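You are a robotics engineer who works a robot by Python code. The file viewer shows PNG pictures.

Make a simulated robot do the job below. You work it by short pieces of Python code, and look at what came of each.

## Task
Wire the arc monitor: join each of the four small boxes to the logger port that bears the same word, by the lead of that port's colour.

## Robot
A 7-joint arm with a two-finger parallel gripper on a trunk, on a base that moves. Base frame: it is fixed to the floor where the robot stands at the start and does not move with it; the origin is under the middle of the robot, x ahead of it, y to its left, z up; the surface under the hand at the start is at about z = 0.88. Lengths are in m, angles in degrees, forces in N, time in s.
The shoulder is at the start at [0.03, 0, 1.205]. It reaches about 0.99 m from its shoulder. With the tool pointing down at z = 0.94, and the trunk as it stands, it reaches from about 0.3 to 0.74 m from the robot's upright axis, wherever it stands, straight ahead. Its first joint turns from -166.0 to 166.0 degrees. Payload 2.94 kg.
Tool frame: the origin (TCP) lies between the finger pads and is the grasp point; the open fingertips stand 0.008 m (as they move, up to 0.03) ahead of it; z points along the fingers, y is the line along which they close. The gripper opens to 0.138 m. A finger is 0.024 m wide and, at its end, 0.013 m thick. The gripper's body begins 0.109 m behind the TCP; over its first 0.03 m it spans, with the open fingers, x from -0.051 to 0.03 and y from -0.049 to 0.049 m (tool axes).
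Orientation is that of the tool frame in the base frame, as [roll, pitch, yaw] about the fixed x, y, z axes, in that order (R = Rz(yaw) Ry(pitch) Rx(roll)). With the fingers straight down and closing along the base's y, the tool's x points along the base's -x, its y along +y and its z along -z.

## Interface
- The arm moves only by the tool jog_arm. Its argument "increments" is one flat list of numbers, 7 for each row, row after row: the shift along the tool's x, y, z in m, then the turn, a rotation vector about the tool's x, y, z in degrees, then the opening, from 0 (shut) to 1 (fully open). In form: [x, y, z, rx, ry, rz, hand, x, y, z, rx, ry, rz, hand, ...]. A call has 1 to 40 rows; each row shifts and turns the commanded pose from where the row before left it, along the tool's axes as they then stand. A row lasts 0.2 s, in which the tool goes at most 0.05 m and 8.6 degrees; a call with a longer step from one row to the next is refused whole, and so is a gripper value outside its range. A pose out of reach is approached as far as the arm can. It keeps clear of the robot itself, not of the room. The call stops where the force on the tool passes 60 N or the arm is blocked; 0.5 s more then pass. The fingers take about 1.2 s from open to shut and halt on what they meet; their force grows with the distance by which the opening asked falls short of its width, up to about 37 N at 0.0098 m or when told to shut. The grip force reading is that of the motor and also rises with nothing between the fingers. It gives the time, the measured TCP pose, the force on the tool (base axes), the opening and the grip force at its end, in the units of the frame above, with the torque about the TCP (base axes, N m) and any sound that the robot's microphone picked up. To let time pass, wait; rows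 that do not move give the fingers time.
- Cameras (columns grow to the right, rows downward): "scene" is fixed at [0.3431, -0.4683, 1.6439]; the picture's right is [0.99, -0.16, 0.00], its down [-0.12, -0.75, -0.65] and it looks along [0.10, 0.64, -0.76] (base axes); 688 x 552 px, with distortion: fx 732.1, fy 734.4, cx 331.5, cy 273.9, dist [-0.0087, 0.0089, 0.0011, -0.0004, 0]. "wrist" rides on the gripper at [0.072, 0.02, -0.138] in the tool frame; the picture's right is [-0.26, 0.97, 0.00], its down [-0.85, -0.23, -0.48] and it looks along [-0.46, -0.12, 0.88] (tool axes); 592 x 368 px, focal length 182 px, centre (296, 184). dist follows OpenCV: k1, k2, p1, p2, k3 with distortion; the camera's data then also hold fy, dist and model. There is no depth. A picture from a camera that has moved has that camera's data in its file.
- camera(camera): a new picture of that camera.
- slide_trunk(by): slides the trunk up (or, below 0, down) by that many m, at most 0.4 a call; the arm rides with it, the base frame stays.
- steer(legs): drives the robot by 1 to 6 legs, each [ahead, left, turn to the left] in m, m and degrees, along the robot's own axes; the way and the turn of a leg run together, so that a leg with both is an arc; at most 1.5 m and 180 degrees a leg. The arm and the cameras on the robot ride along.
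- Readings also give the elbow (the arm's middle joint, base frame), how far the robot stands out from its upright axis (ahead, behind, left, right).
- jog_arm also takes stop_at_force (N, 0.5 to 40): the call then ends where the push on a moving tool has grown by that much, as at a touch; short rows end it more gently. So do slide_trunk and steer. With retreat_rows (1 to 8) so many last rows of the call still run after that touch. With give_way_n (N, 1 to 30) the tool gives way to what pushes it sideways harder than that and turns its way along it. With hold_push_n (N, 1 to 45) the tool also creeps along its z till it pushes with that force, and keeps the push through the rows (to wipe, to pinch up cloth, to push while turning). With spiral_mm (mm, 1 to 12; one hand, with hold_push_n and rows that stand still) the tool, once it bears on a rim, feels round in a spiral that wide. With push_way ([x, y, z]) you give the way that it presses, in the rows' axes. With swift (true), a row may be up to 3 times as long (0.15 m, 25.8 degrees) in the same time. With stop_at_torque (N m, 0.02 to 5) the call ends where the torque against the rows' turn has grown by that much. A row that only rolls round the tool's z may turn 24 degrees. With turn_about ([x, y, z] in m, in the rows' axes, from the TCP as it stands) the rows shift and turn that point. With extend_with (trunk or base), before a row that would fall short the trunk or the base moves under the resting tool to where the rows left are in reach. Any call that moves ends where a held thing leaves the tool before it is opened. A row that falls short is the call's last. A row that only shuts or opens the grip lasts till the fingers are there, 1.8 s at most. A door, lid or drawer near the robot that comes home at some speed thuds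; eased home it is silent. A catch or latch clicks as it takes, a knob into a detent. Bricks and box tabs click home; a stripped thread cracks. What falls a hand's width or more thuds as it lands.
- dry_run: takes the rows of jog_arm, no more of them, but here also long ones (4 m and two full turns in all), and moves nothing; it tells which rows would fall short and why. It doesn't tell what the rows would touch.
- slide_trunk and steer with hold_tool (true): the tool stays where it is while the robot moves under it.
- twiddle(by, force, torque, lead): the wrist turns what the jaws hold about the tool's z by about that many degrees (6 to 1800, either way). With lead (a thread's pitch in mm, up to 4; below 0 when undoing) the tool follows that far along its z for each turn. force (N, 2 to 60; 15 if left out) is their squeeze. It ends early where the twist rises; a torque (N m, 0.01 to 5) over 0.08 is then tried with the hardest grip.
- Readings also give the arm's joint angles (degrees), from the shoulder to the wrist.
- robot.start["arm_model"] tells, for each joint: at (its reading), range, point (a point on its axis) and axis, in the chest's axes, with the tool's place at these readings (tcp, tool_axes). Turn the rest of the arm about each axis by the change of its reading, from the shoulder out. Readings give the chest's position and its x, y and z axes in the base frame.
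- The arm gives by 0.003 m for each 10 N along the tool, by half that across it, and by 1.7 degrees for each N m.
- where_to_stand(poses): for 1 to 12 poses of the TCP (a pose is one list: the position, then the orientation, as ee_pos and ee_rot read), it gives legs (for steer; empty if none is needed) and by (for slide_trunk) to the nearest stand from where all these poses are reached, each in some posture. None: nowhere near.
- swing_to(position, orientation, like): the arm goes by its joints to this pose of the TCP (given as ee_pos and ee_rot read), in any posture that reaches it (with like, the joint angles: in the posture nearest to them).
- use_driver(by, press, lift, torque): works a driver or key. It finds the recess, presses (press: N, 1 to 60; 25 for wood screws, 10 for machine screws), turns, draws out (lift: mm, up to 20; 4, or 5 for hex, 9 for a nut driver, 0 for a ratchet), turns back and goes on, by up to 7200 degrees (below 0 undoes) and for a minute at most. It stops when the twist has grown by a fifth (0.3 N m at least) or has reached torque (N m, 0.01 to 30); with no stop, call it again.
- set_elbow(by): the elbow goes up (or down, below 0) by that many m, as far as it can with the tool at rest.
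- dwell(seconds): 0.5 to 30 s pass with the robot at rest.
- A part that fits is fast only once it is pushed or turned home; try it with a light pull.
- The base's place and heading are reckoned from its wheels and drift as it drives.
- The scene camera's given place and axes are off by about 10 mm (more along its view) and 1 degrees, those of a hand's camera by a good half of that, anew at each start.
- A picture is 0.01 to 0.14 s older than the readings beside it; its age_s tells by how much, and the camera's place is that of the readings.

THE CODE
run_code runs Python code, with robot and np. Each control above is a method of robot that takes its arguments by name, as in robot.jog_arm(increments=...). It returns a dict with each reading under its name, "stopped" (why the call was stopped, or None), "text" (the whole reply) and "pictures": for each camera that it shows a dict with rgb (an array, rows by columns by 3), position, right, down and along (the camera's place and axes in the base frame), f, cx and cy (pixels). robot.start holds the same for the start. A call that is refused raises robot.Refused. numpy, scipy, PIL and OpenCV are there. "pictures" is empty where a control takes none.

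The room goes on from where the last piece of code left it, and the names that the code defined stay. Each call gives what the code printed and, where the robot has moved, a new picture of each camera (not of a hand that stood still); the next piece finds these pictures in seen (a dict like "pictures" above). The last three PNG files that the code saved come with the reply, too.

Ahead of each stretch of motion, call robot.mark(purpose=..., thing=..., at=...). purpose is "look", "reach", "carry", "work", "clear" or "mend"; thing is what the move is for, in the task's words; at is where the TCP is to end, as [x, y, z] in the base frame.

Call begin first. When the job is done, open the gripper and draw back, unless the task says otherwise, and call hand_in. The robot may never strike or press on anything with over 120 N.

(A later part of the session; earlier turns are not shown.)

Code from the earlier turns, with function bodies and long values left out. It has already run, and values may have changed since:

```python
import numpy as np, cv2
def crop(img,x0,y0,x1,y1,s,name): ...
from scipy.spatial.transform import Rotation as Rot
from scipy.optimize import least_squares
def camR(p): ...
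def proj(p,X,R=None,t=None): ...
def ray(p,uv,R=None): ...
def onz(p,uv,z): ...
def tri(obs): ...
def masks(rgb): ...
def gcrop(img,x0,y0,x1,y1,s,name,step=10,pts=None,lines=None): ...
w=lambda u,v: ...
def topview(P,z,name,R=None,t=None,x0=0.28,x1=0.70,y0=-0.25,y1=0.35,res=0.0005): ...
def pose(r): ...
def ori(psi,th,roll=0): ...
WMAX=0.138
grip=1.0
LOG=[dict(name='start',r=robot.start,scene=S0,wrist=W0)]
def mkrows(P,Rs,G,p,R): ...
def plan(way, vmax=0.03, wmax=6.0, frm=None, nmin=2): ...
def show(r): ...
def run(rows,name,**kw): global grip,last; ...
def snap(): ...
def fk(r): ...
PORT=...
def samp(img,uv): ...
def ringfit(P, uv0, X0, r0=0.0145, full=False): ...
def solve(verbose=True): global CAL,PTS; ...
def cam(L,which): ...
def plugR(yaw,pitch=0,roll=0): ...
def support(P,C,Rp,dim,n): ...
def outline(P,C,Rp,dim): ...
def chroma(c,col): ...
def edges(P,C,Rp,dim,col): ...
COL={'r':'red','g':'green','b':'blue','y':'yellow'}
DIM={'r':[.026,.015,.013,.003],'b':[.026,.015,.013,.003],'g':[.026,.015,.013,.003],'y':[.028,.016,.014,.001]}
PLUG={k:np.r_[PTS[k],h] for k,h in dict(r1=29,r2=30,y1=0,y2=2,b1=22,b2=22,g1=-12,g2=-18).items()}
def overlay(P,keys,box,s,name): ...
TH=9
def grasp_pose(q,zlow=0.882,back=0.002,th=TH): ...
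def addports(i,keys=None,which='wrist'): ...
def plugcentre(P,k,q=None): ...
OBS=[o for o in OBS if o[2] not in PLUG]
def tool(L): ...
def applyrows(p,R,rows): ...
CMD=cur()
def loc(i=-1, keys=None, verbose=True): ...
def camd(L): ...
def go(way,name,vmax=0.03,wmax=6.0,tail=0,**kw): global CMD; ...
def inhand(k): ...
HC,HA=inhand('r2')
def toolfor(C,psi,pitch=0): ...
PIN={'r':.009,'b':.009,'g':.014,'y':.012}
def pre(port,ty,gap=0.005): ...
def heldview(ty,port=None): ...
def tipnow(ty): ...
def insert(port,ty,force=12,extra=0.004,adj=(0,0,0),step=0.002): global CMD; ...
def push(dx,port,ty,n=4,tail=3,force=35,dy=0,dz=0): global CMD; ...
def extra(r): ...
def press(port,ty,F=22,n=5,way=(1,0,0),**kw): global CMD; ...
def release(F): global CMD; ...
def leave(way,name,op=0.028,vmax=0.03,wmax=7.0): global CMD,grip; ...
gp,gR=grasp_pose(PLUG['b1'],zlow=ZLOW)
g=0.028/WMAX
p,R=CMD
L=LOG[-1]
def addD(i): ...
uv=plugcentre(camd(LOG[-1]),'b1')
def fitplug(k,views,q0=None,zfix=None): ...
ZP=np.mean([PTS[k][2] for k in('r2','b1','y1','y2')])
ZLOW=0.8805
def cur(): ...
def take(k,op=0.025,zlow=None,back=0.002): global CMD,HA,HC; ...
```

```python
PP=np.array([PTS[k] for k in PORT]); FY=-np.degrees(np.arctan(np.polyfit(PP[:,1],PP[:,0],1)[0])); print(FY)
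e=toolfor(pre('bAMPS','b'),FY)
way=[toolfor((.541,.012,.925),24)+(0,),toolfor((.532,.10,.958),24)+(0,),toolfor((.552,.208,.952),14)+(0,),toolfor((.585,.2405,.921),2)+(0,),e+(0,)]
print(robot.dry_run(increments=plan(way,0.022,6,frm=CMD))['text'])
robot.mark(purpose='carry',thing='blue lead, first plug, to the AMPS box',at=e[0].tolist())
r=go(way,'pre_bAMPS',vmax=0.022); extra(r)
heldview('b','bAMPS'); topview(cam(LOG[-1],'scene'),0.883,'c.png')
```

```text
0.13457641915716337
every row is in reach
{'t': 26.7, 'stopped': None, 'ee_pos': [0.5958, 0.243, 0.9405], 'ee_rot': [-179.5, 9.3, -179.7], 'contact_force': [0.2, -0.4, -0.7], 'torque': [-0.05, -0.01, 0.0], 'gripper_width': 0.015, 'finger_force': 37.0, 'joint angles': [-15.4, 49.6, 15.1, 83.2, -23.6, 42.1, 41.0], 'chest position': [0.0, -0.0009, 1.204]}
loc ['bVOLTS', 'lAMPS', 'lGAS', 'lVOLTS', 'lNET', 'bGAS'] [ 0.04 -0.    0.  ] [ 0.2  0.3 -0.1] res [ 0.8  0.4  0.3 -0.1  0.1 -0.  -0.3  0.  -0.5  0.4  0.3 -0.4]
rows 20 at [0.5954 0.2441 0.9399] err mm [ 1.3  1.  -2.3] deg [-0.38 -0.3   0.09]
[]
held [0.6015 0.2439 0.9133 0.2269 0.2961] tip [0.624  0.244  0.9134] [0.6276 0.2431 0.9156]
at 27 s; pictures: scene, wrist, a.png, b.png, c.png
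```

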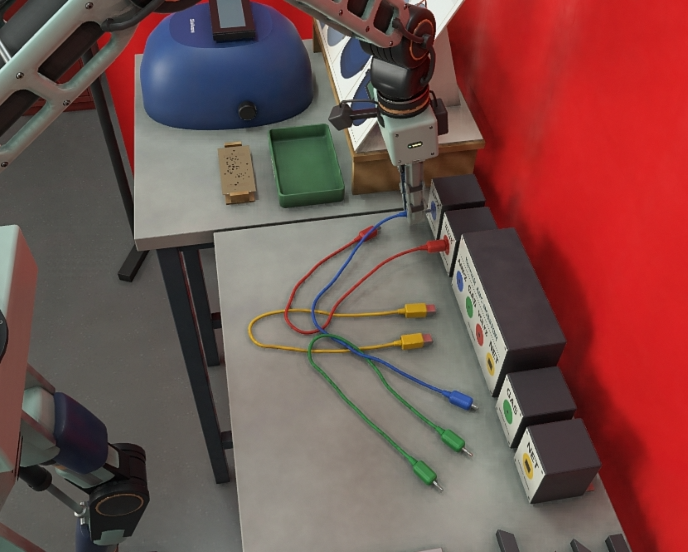

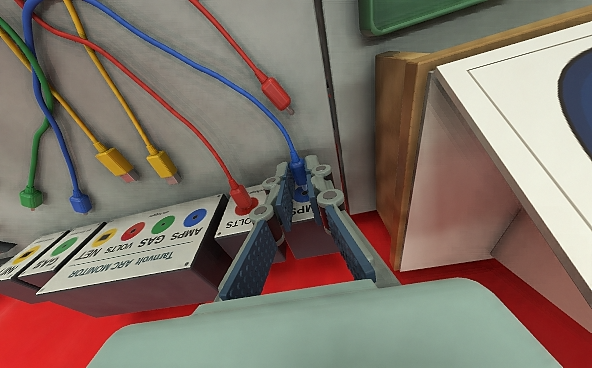

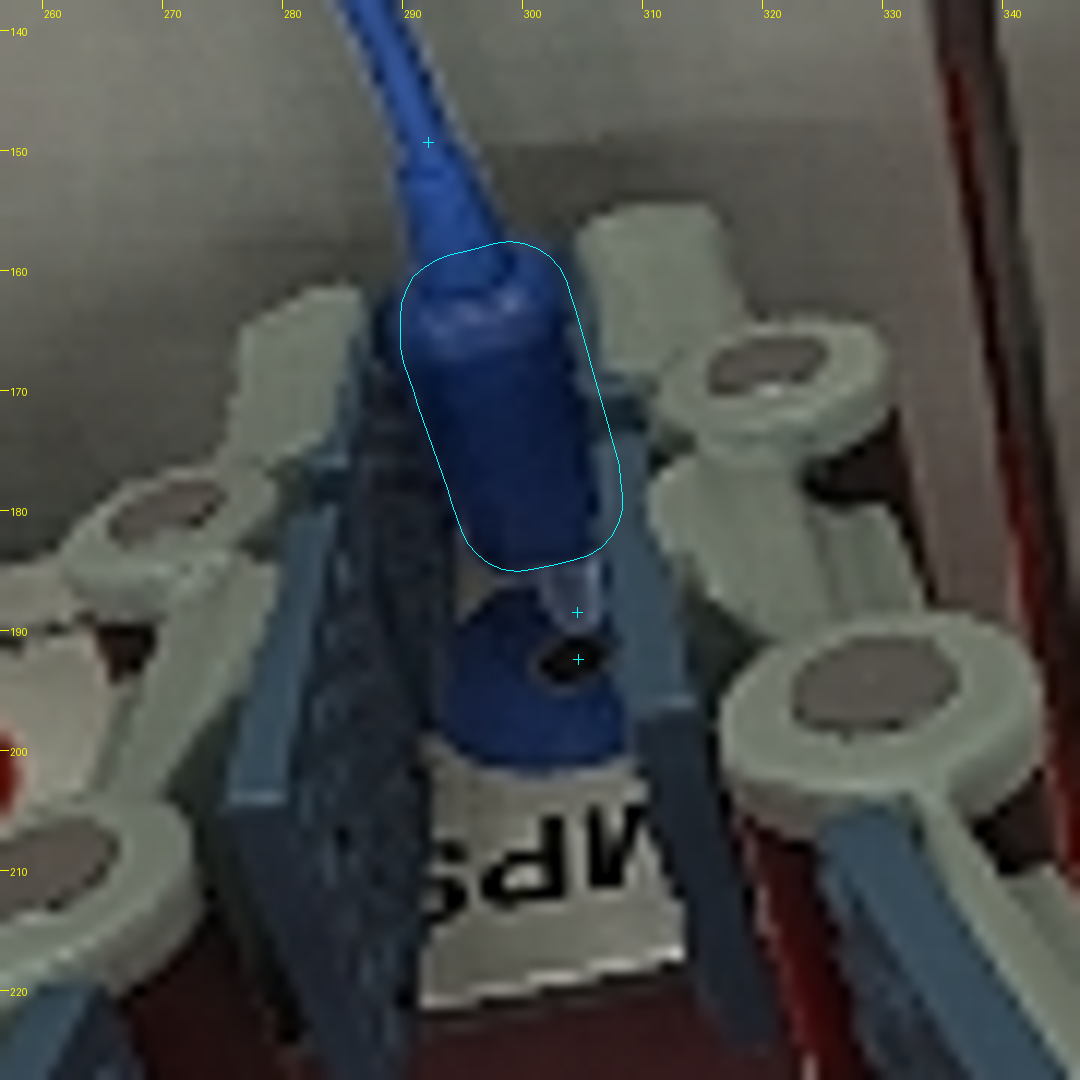

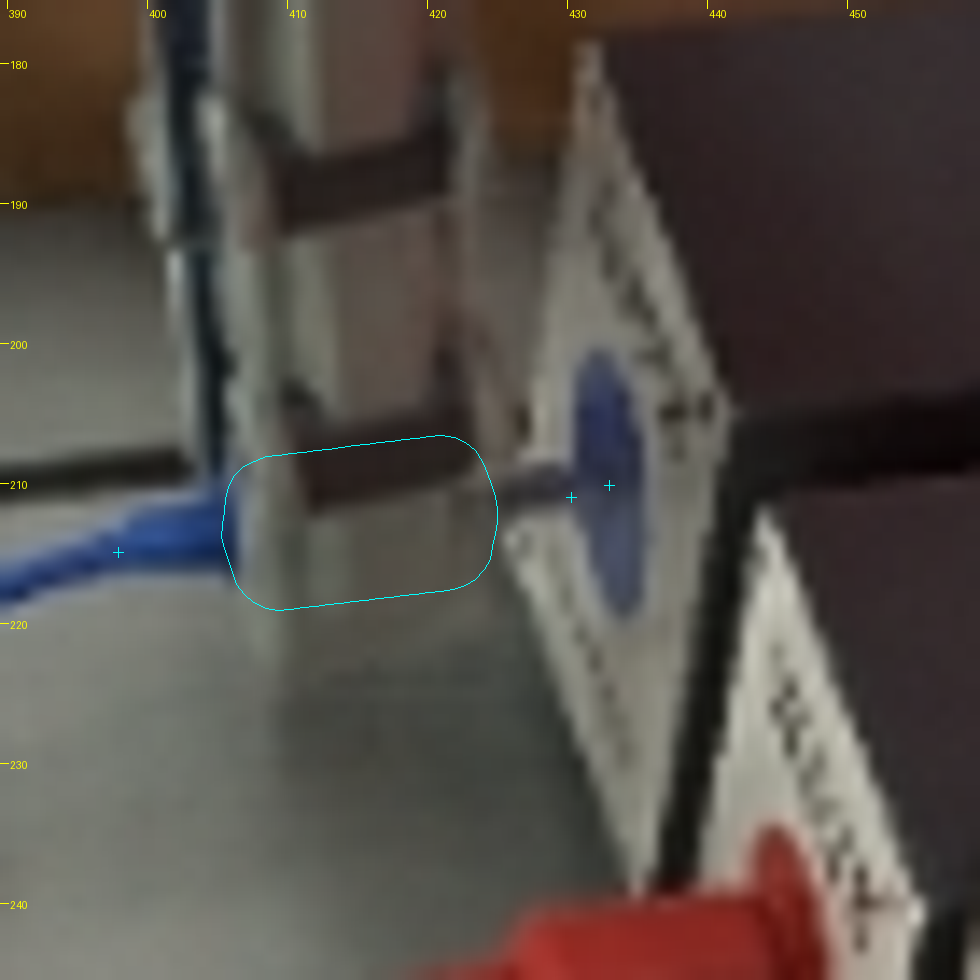

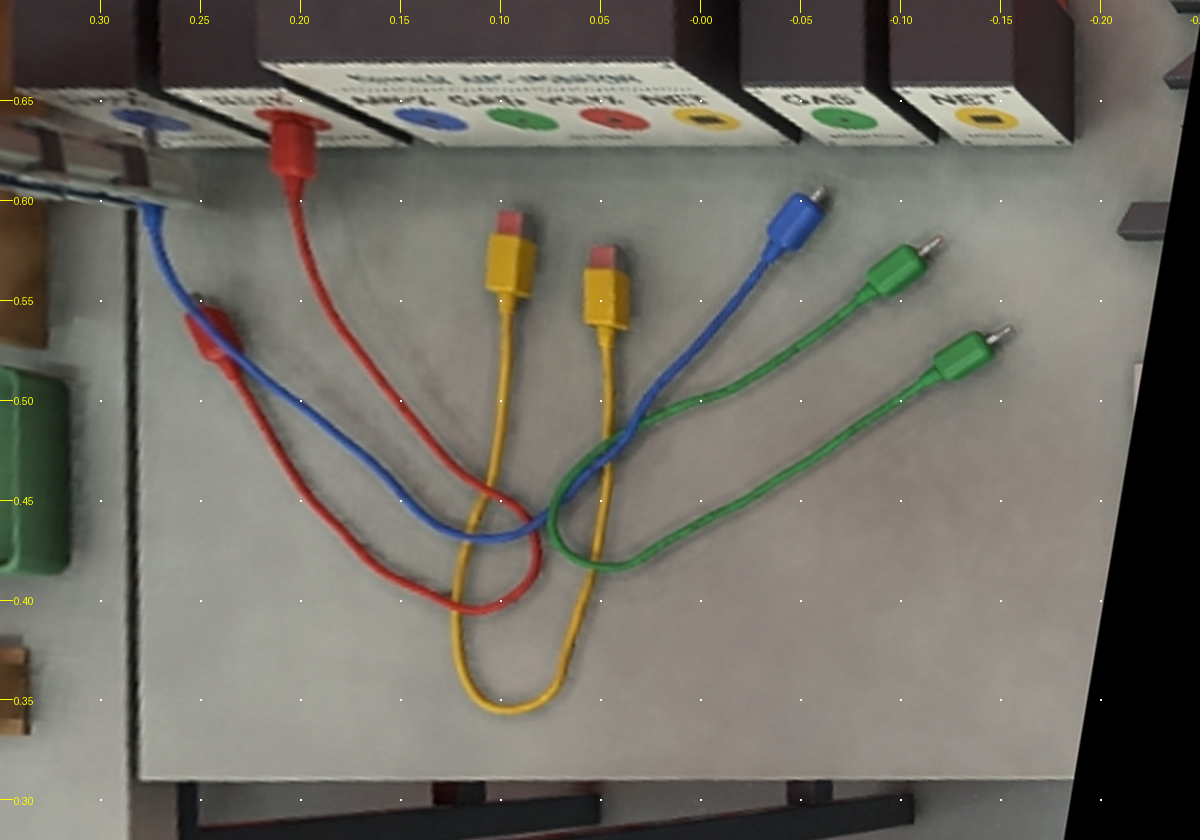

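```python
def nudge(d,name,port,ty):
    global CMD
    p,R=CMD; rows=mkrows([p+np.array(d)*.6,p+np.array(d)],[R,R],[0,0],p,R)
    r=run(rows,name,stop_at_force=5); snap(); loc(); extra(r); CMD=applyrows(*CMD,rows) if not r['stopped'] else cur()
    print('tip rel port mm',((tipnow(ty)-PTS[port])*1e3).round(1)); heldview(ty,port)
nudge([.0015,-.0012,.0018],'al_bAMPS','bAMPS','b')
```

```text
{'t': 27.4, 'stopped': None, 'ee_pos': [0.5965, 0.2432, 0.9433], 'ee_rot': [-179.8, 8.9, -179.6], 'contact_force': [0.5, -0.3, 0.6], 'torque': [-0.03, 0.01, 0.03], 'gripper_width': 0.015, 'finger_force': 37.0, 'joint angles': [-14.9, 49.7, 15.5, 82.5, -23.2, 43.0, 40.2], 'chest position': [-0.0002, -0.001, 1.204]}
loc ['bVOLTS', 'lAMPS', 'lGAS', 'lVOLTS', 'lNET', 'bGAS'] [0.03 0.   0.01] [ 0.3  0.6 -0.2] res [ 0.1  0.2  0.5 -0.2  0.2  0.2  0.1 -0.2 -0.6  0.5  0.  -0.3]
[]
tip rel port mm [-3.   0.3 -0. ]
held [ 0.6021  0.2433  0.9156  0.326  -0.134 ] tip [0.6246 0.2434 0.9156] [0.6276 0.2431 0.9156]
at 27 s; pictures: scene, wrist, a.png, b.png
```

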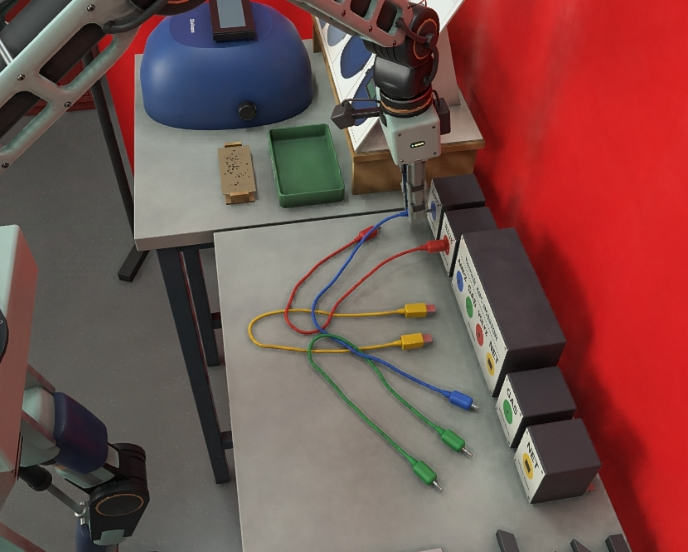

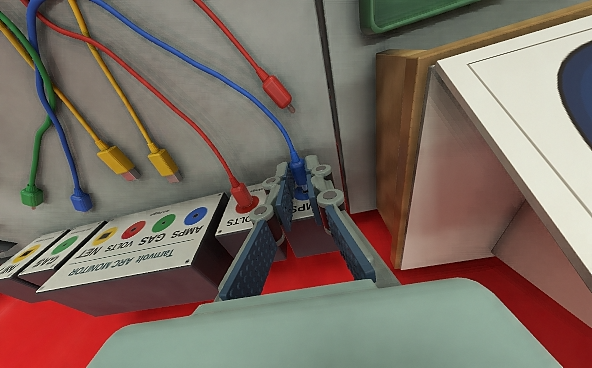

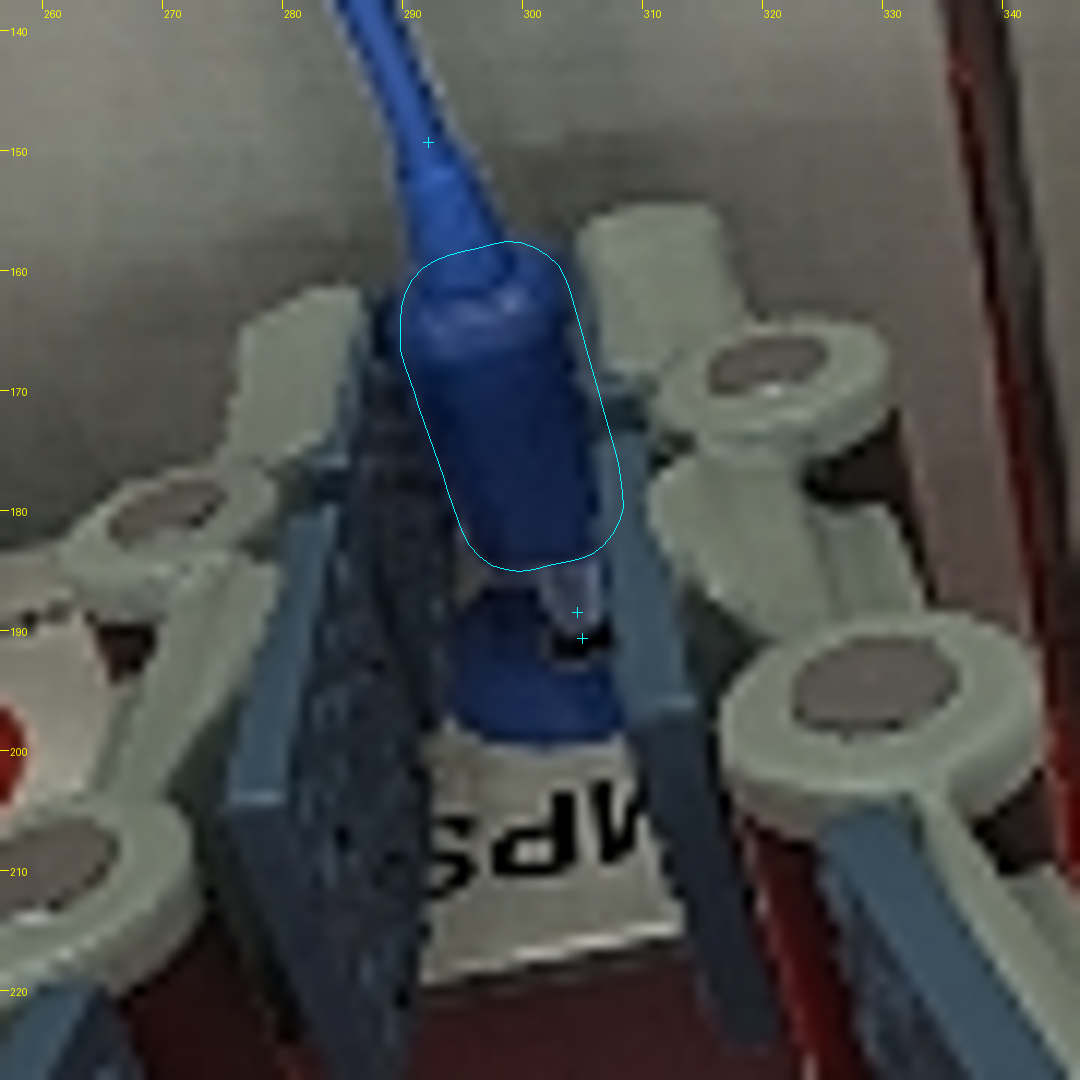

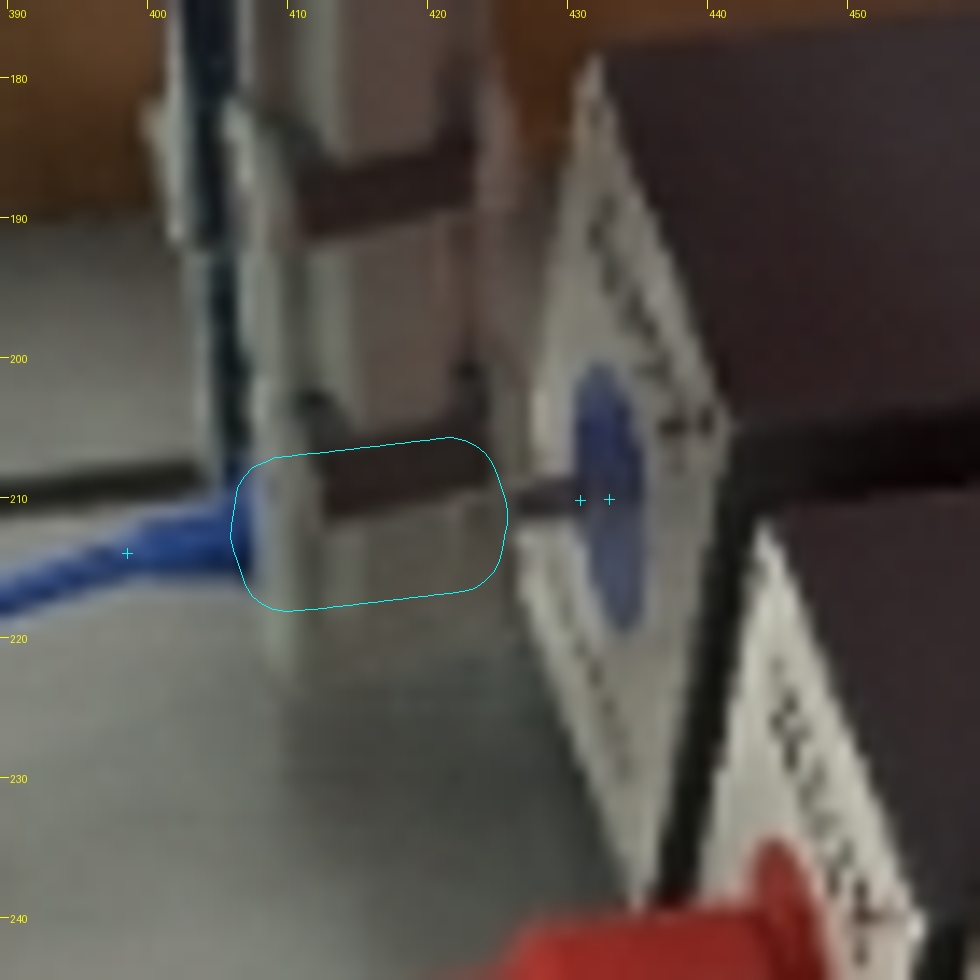

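```python
def enter(port,ty,depth,adj=(0,0,0),force=8,full=True):
    global CMD
    d=PTS[port]+adj-tipnow(ty); p,R=CMD; print('to port mm',(d*1e3).round(1))
    a=max(d[0]-0.0015,0.001); Ps=[p+[a/2,d[1]*.75,d[2]*.75],p+[a,d[1],d[2]]] if a>.002 else [p+[a,d[1],d[2]]]
    tot=d[0]+depth; n=int(np.ceil((tot-a)/0.002))
    Ps+=[p+[a+(tot-a)*(j+1)/n,d[1],d[2]] for j in range(n)]
    rows=mkrows(Ps,[R]*len(Ps),[0]*len(Ps),p,R)
    robot.mark(purpose='work',thing='push the %s plug into the %s port'%(COL[ty],port[1:]),at=(cur()[0]+d+[PIN[ty],0,0]).tolist())
    r=run(rows,'ins_'+port,stop_at_force=force); snap(); loc(); extra(r)
    CMD=applyrows(*CMD,rows) if not r['stopped'] else cur()
    t=tipnow(ty)-PTS[port]; print('tip rel port mm',(t*1e3).round(1)); return t
t=enter('bAMPS','b',0.006,adj=(0,0,-.0004))
if t[0]>0.003: r=press('bAMPS','b',way=(1,-.15,.1),n=6)
heldview('b','bAMPS')
```

```text
to port mm [ 3.  -0.3 -0.4]
{'t': 28.7, 'stopped': None, 'ee_pos': [0.603, 0.2424, 0.9418], 'ee_rot': [-179.7, 8.4, -179.4], 'contact_force': [-5.1, 0.2, 1.4], 'torque': [0.01, 0.1, 0.04], 'gripper_width': 0.015, 'finger_force': 37.1, 'joint angles': [-14.6, 50.8, 15.8, 80.5, -22.8, 44.3, 39.1], 'chest position': [-0.0005, 0.0001, 1.2038]}
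loc ['bVOLTS', 'lAMPS', 'lGAS', 'lVOLTS', 'lNET', 'bGAS'] [-0.01  0.   -0.08] [-0.3 -0.2  0.2] res [ 0.2  0.4  0.1 -0.3 -0.1 -0.1 -0.3 -0.2 -0.5  0.4  0.1 -0.3]
[]
tip rel port mm [ 2.7 -0.5 -0.5]
held [ 0.6077  0.2424  0.9153  0.3758 -0.5963] tip [0.6302 0.2425 0.9151] [0.6276 0.2431 0.9156]
at 29 s; pictures: scene, wrist, a.png, b.png
```

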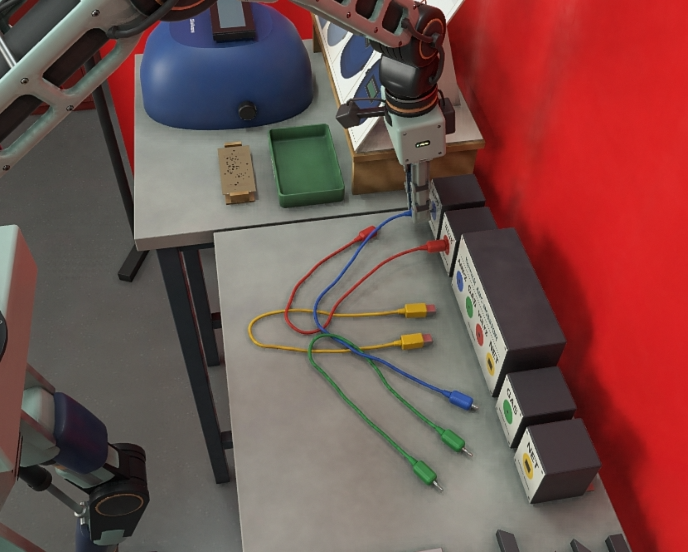

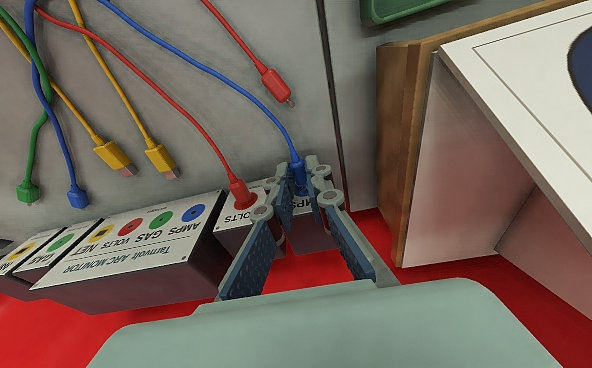

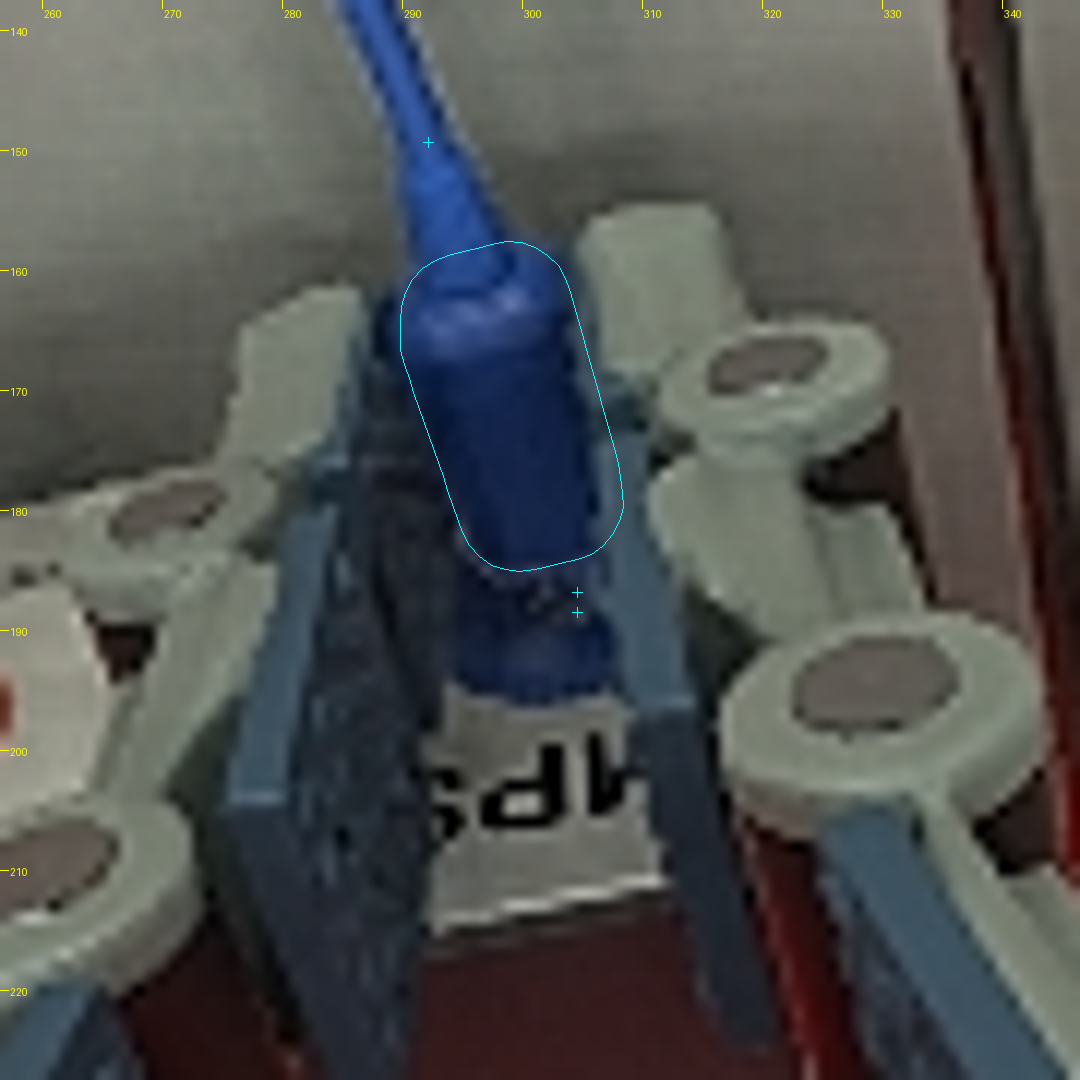

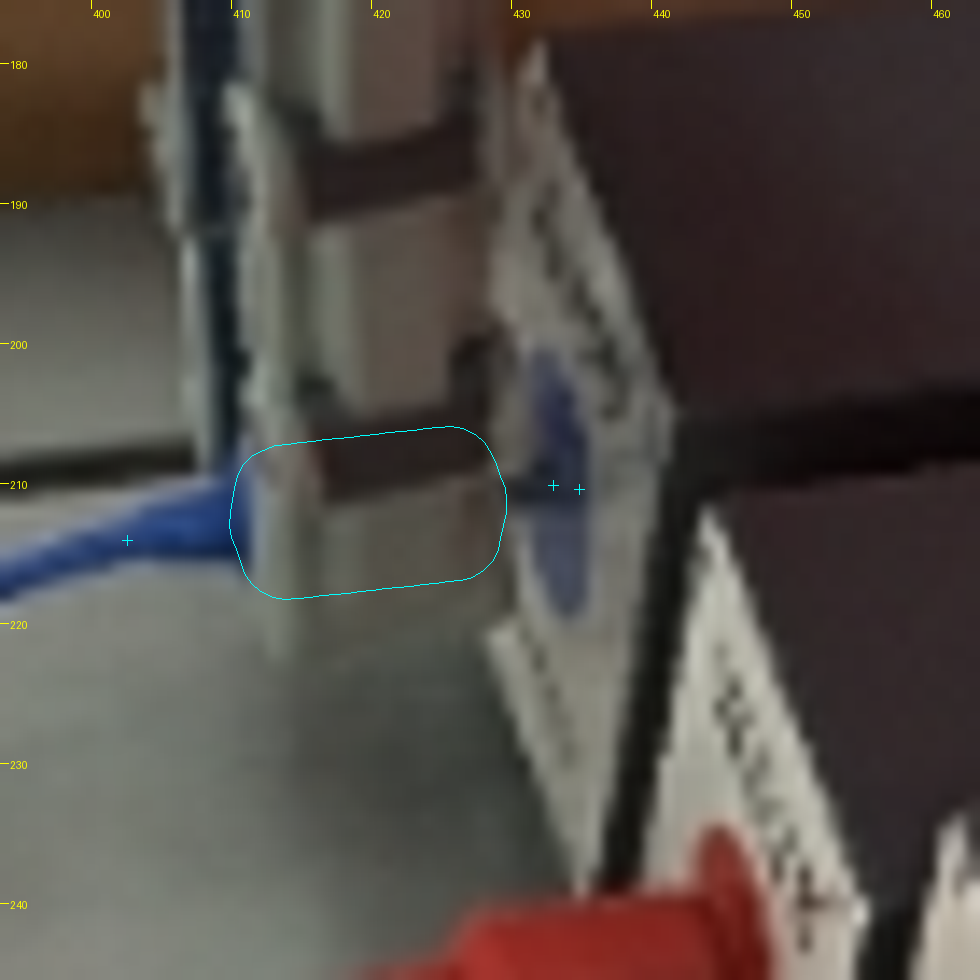

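```python
def seat(port,ty,F=22,n=7,way=(1,-.08,.08),need=None):
    r=press(port,ty,F=F,n=n,way=way); t=tipnow(ty)-PTS[port]
    ok=('heard' in r['text']) and t[0]>(need or PIN[ty]-.0015)
    print('SEATED' if ok else 'NOT SURE'); return ok
def tug(port,ty,way=(1,-.08,.08),pull=3.5):
    robot.mark(purpose='work',thing='ease off and pull lightly on the %s plug'%COL[ty],at=cur()[0].tolist())
    r=press(port,ty,F=1,n=4,way=way); F=np.array(r['contact_force'])
    r=push(-(pull-F[0])*0.0005,port,ty,n=2,tail=2,dy=float(np.clip(F[1]*.0003,-.001,.001)),force=12)
    import re
    m=re.search(r'mean force: \[(.*?)\]',r['text']); return np.array([float(x) for x in m.group(1).split(',')]) if m else np.array(r['contact_force'])
if seat('bAMPS','b'): FL=tug('bAMPS','b')
heldview('b','bAMPS'); topview(cam(LOG[-1],'scene'),0.883,'c.png')
```

```text
{'t': 30.3, 'stopped': None, 'ee_pos': [0.6084, 0.2431, 0.9438], 'ee_rot': [-179.7, 7.4, -179.7], 'contact_force': [-21.8, 2.1, 1.8], 'torque': [0.02, 0.39, -0.04], 'gripper_width': 0.015, 'finger_force': 37.1, 'joint angles': [-14.1, 52.5, 16.3, 77.0, -22.1, 47.0, 37.6], 'chest position': [-0.0029, 0.0007, 1.2053]}
loc ['lAMPS', 'lGAS', 'lVOLTS', 'lNET', 'bGAS'] [ 0.03 -0.    0.04] [ 0.3  0.3 -0.2] res [ 0.2 -0.2 -0.   0.2  0.4 -0.2 -0.6  0.5  0.2 -0.1]
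['mean force: [-15.19, 0.37, 1.24]', 'heard: snap']
tip rel port mm [ 8.3  0.1 -0.1]
SEATED
{'t': 31.3, 'stopped': None, 'ee_pos': [0.6079, 0.243, 0.9433], 'ee_rot': [-179.8, 8.7, -179.5], 'contact_force': [-1.9, 0.7, -0.6], 'torque': [0.05, 0.06, 0.04], 'gripper_width': 0.015, 'finger_force': 37.1, 'joint angles': [-14.6, 51.2, 15.6, 79.5, -22.7, 44.4, 38.8], 'chest position': [-0.0001, 0.0007, 1.2036]}
loc ['lAMPS', 'lGAS', 'lVOLTS', 'lNET', 'bGAS'] [ 0.06  0.01 -0.02] [-0.3 -0.2 -0.2] res [-0.  -0.3 -0.5  0.3 -0.1 -0.1 -0.5  0.4  0.5 -0.5]
['mean force: [-8.58, 1.13, -0.27]']
tip rel port mm [ 8.4  0.1 -0. ]
{'t': 32.3, 'stopped': None, 'ee_pos': [0.6083, 0.2421, 0.9417], 'ee_rot': [-179.7, 9.1, -179.7], 'contact_force': [2.8, 1.8, -1.6], 'torque': [0.05, -0.03, -0.01], 'gripper_width': 0.015, 'finger_force': 36.6, 'joint angles': [-14.7, 50.9, 15.4, 80.2, -22.9, 43.7, 39.1], 'chest position': [0.0004, 0.0009, 1.2036]}
loc ['bVOLTS', 'lAMPS', 'lGAS', 'lVOLTS', 'bGAS'] [0.03 0.   0.  ] [-0.1 -0.5  0. ] res [-0.3  0.3  0.1 -0.4 -0.7  0.5  0.1 -0.2  0.3 -0.1]
['contact_force: [2.8, 1.8, -1.6]', 'mean force: [3.47, 1.99, -0.96]', 'torque: [0.05, -0.03, -0.01]', 'gripper_width: 0.015', 'finger_force: 36.6']
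tip rel port mm [ 8.7 -0.2 -0.4]
held [0.6138 0.2427 0.9152 0.3509 0.0791] tip [0.6363 0.2429 0.9152] [0.6276 0.2431 0.9156]
at 32 s; pictures: scene, wrist, a.png, b.png, c.png
```

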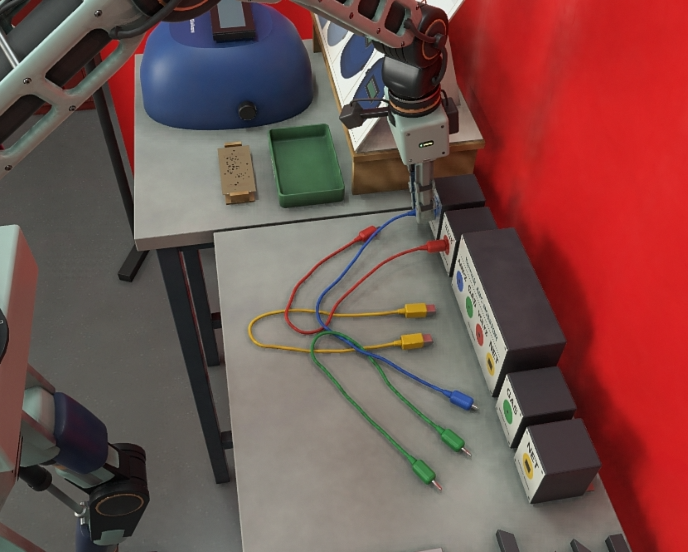

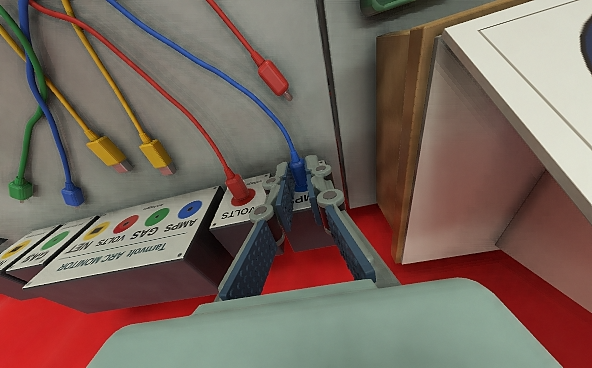

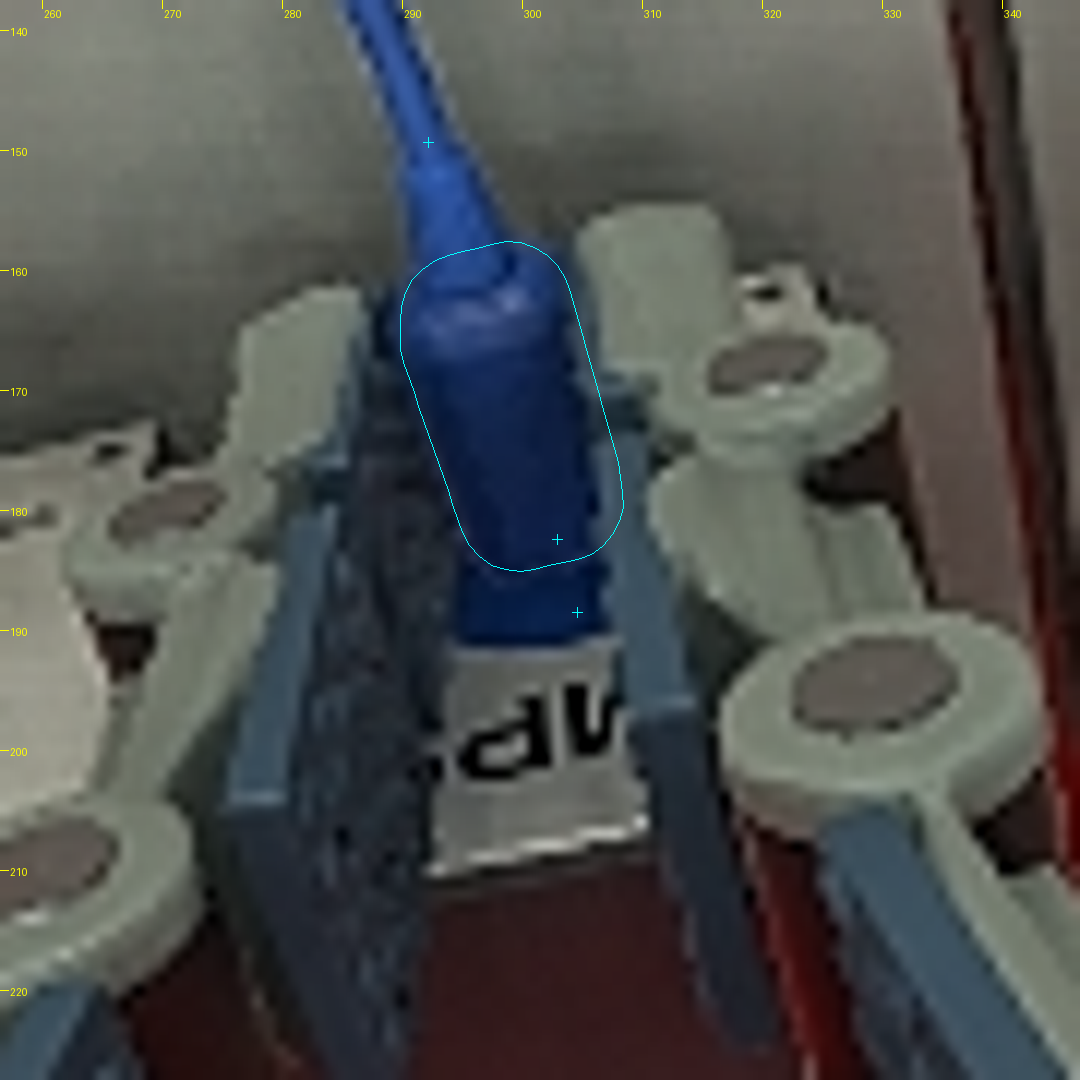

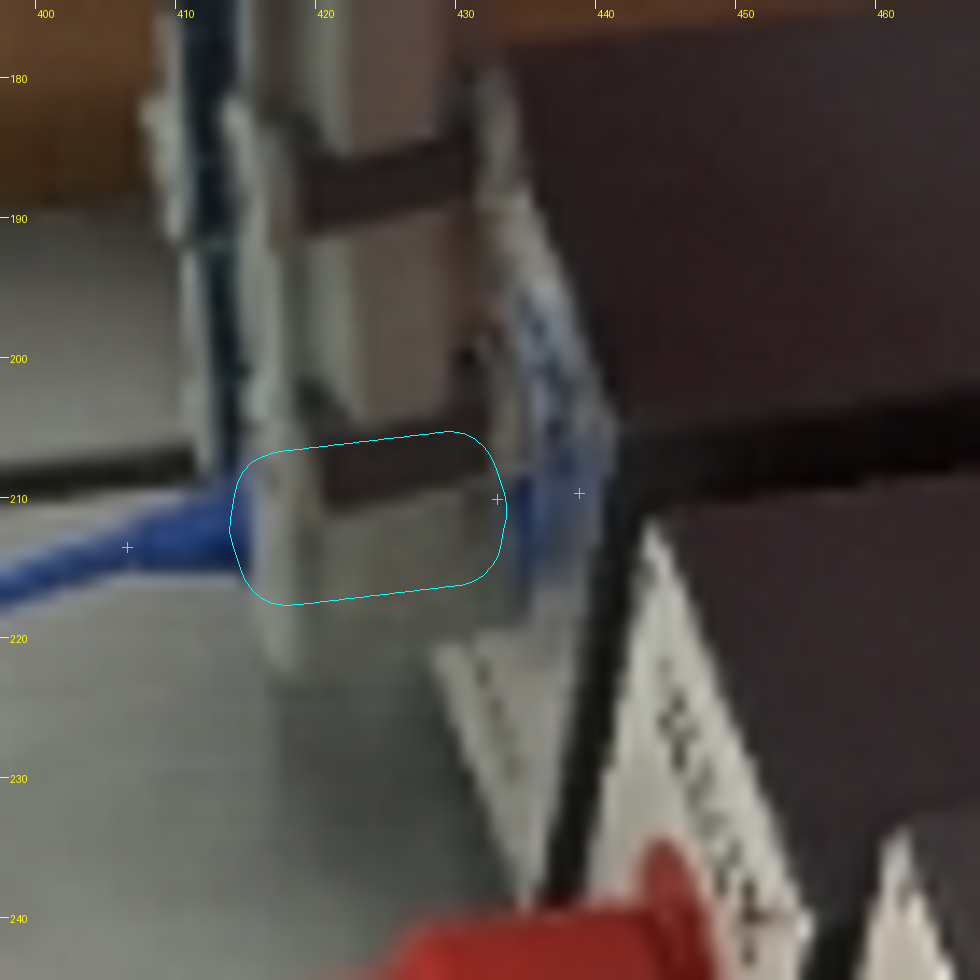

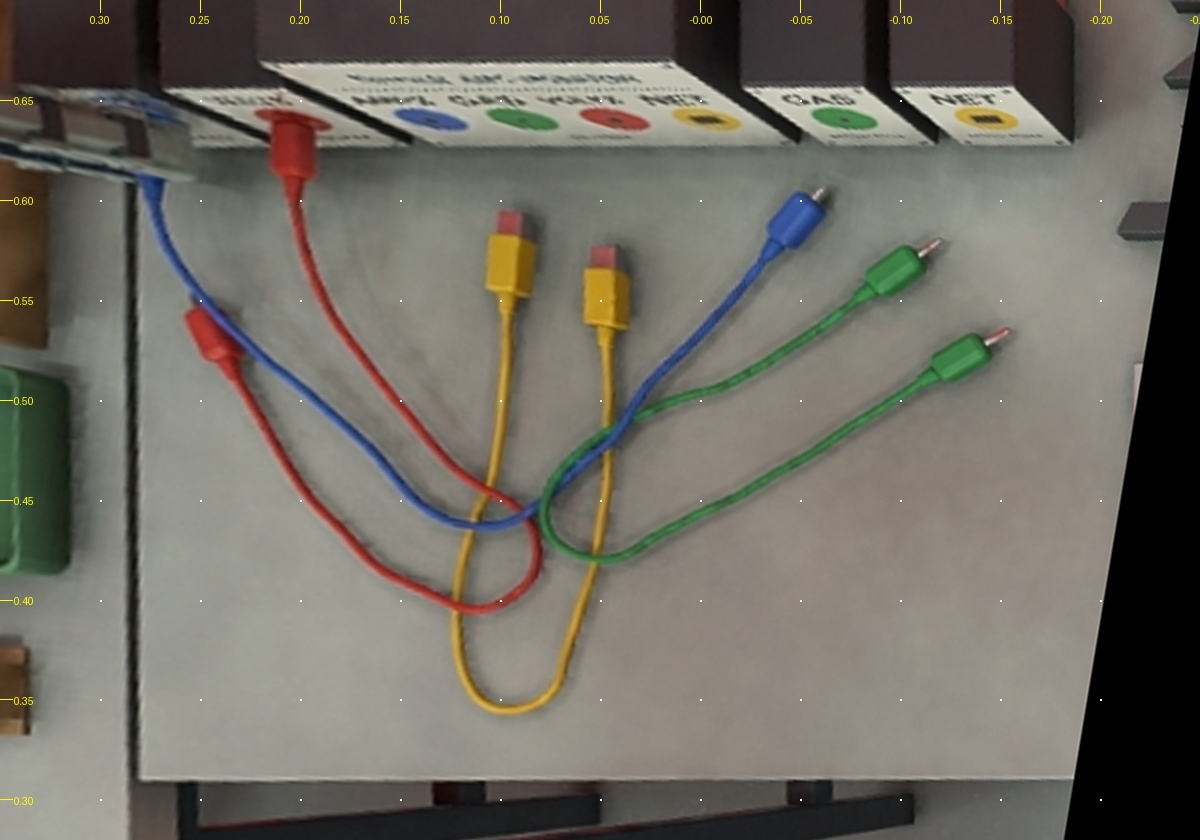

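```python
Sd=cam(LOG[-1],'scene'); Wd=camd(LOG[-1])
PLUG['r1']=fitplug('r1',[Wd],q0=[.533,.241,ZP,24])
PLUG['b2']=fitplug('b2',[Wd,Sd],q0=[.589,-.046,ZP,-38])
PLUG['g1']=fitplug('g1',[Wd,Sd],q0=[.564,-.097,ZP,-54])
PLUG['g2']=fitplug('g2',[Sd],q0=[.521,-.130,ZP,-58])
PLUG['y1']=fitplug('y1',[Wd,Sd]);PLUG['y2']=fitplug('y2',[Wd,Sd])
gcrop(Sd['rgb'],270,280,400,390,9,'a.png'); overlay(Sd,PLUG,(395,375,495,500),9,'b.png'); topview(Wd,0.883,'c.png')
```

```text
r1 [ 0.5325  0.2412  0.8847 27.1238] rms 0.18 [54]
b2 [  0.5891  -0.0483   0.8847 -40.614 ] rms 0.22 [55, 53]
g1 [  0.5638  -0.0982   0.8846 -52.2637] rms 0.24 [49, 52]
g2 [  0.5205  -0.1307   0.8847 -60.0932] rms 0.12 [53]
y1 [ 0.5672  0.0936  0.8847 -5.0706] rms 0.13 [55, 53]
y2 [ 0.5505  0.0458  0.8846 -1.319 ] rms 0.14 [53, 54]
at 32 s; pictures: a.png, b.png, c.png
```

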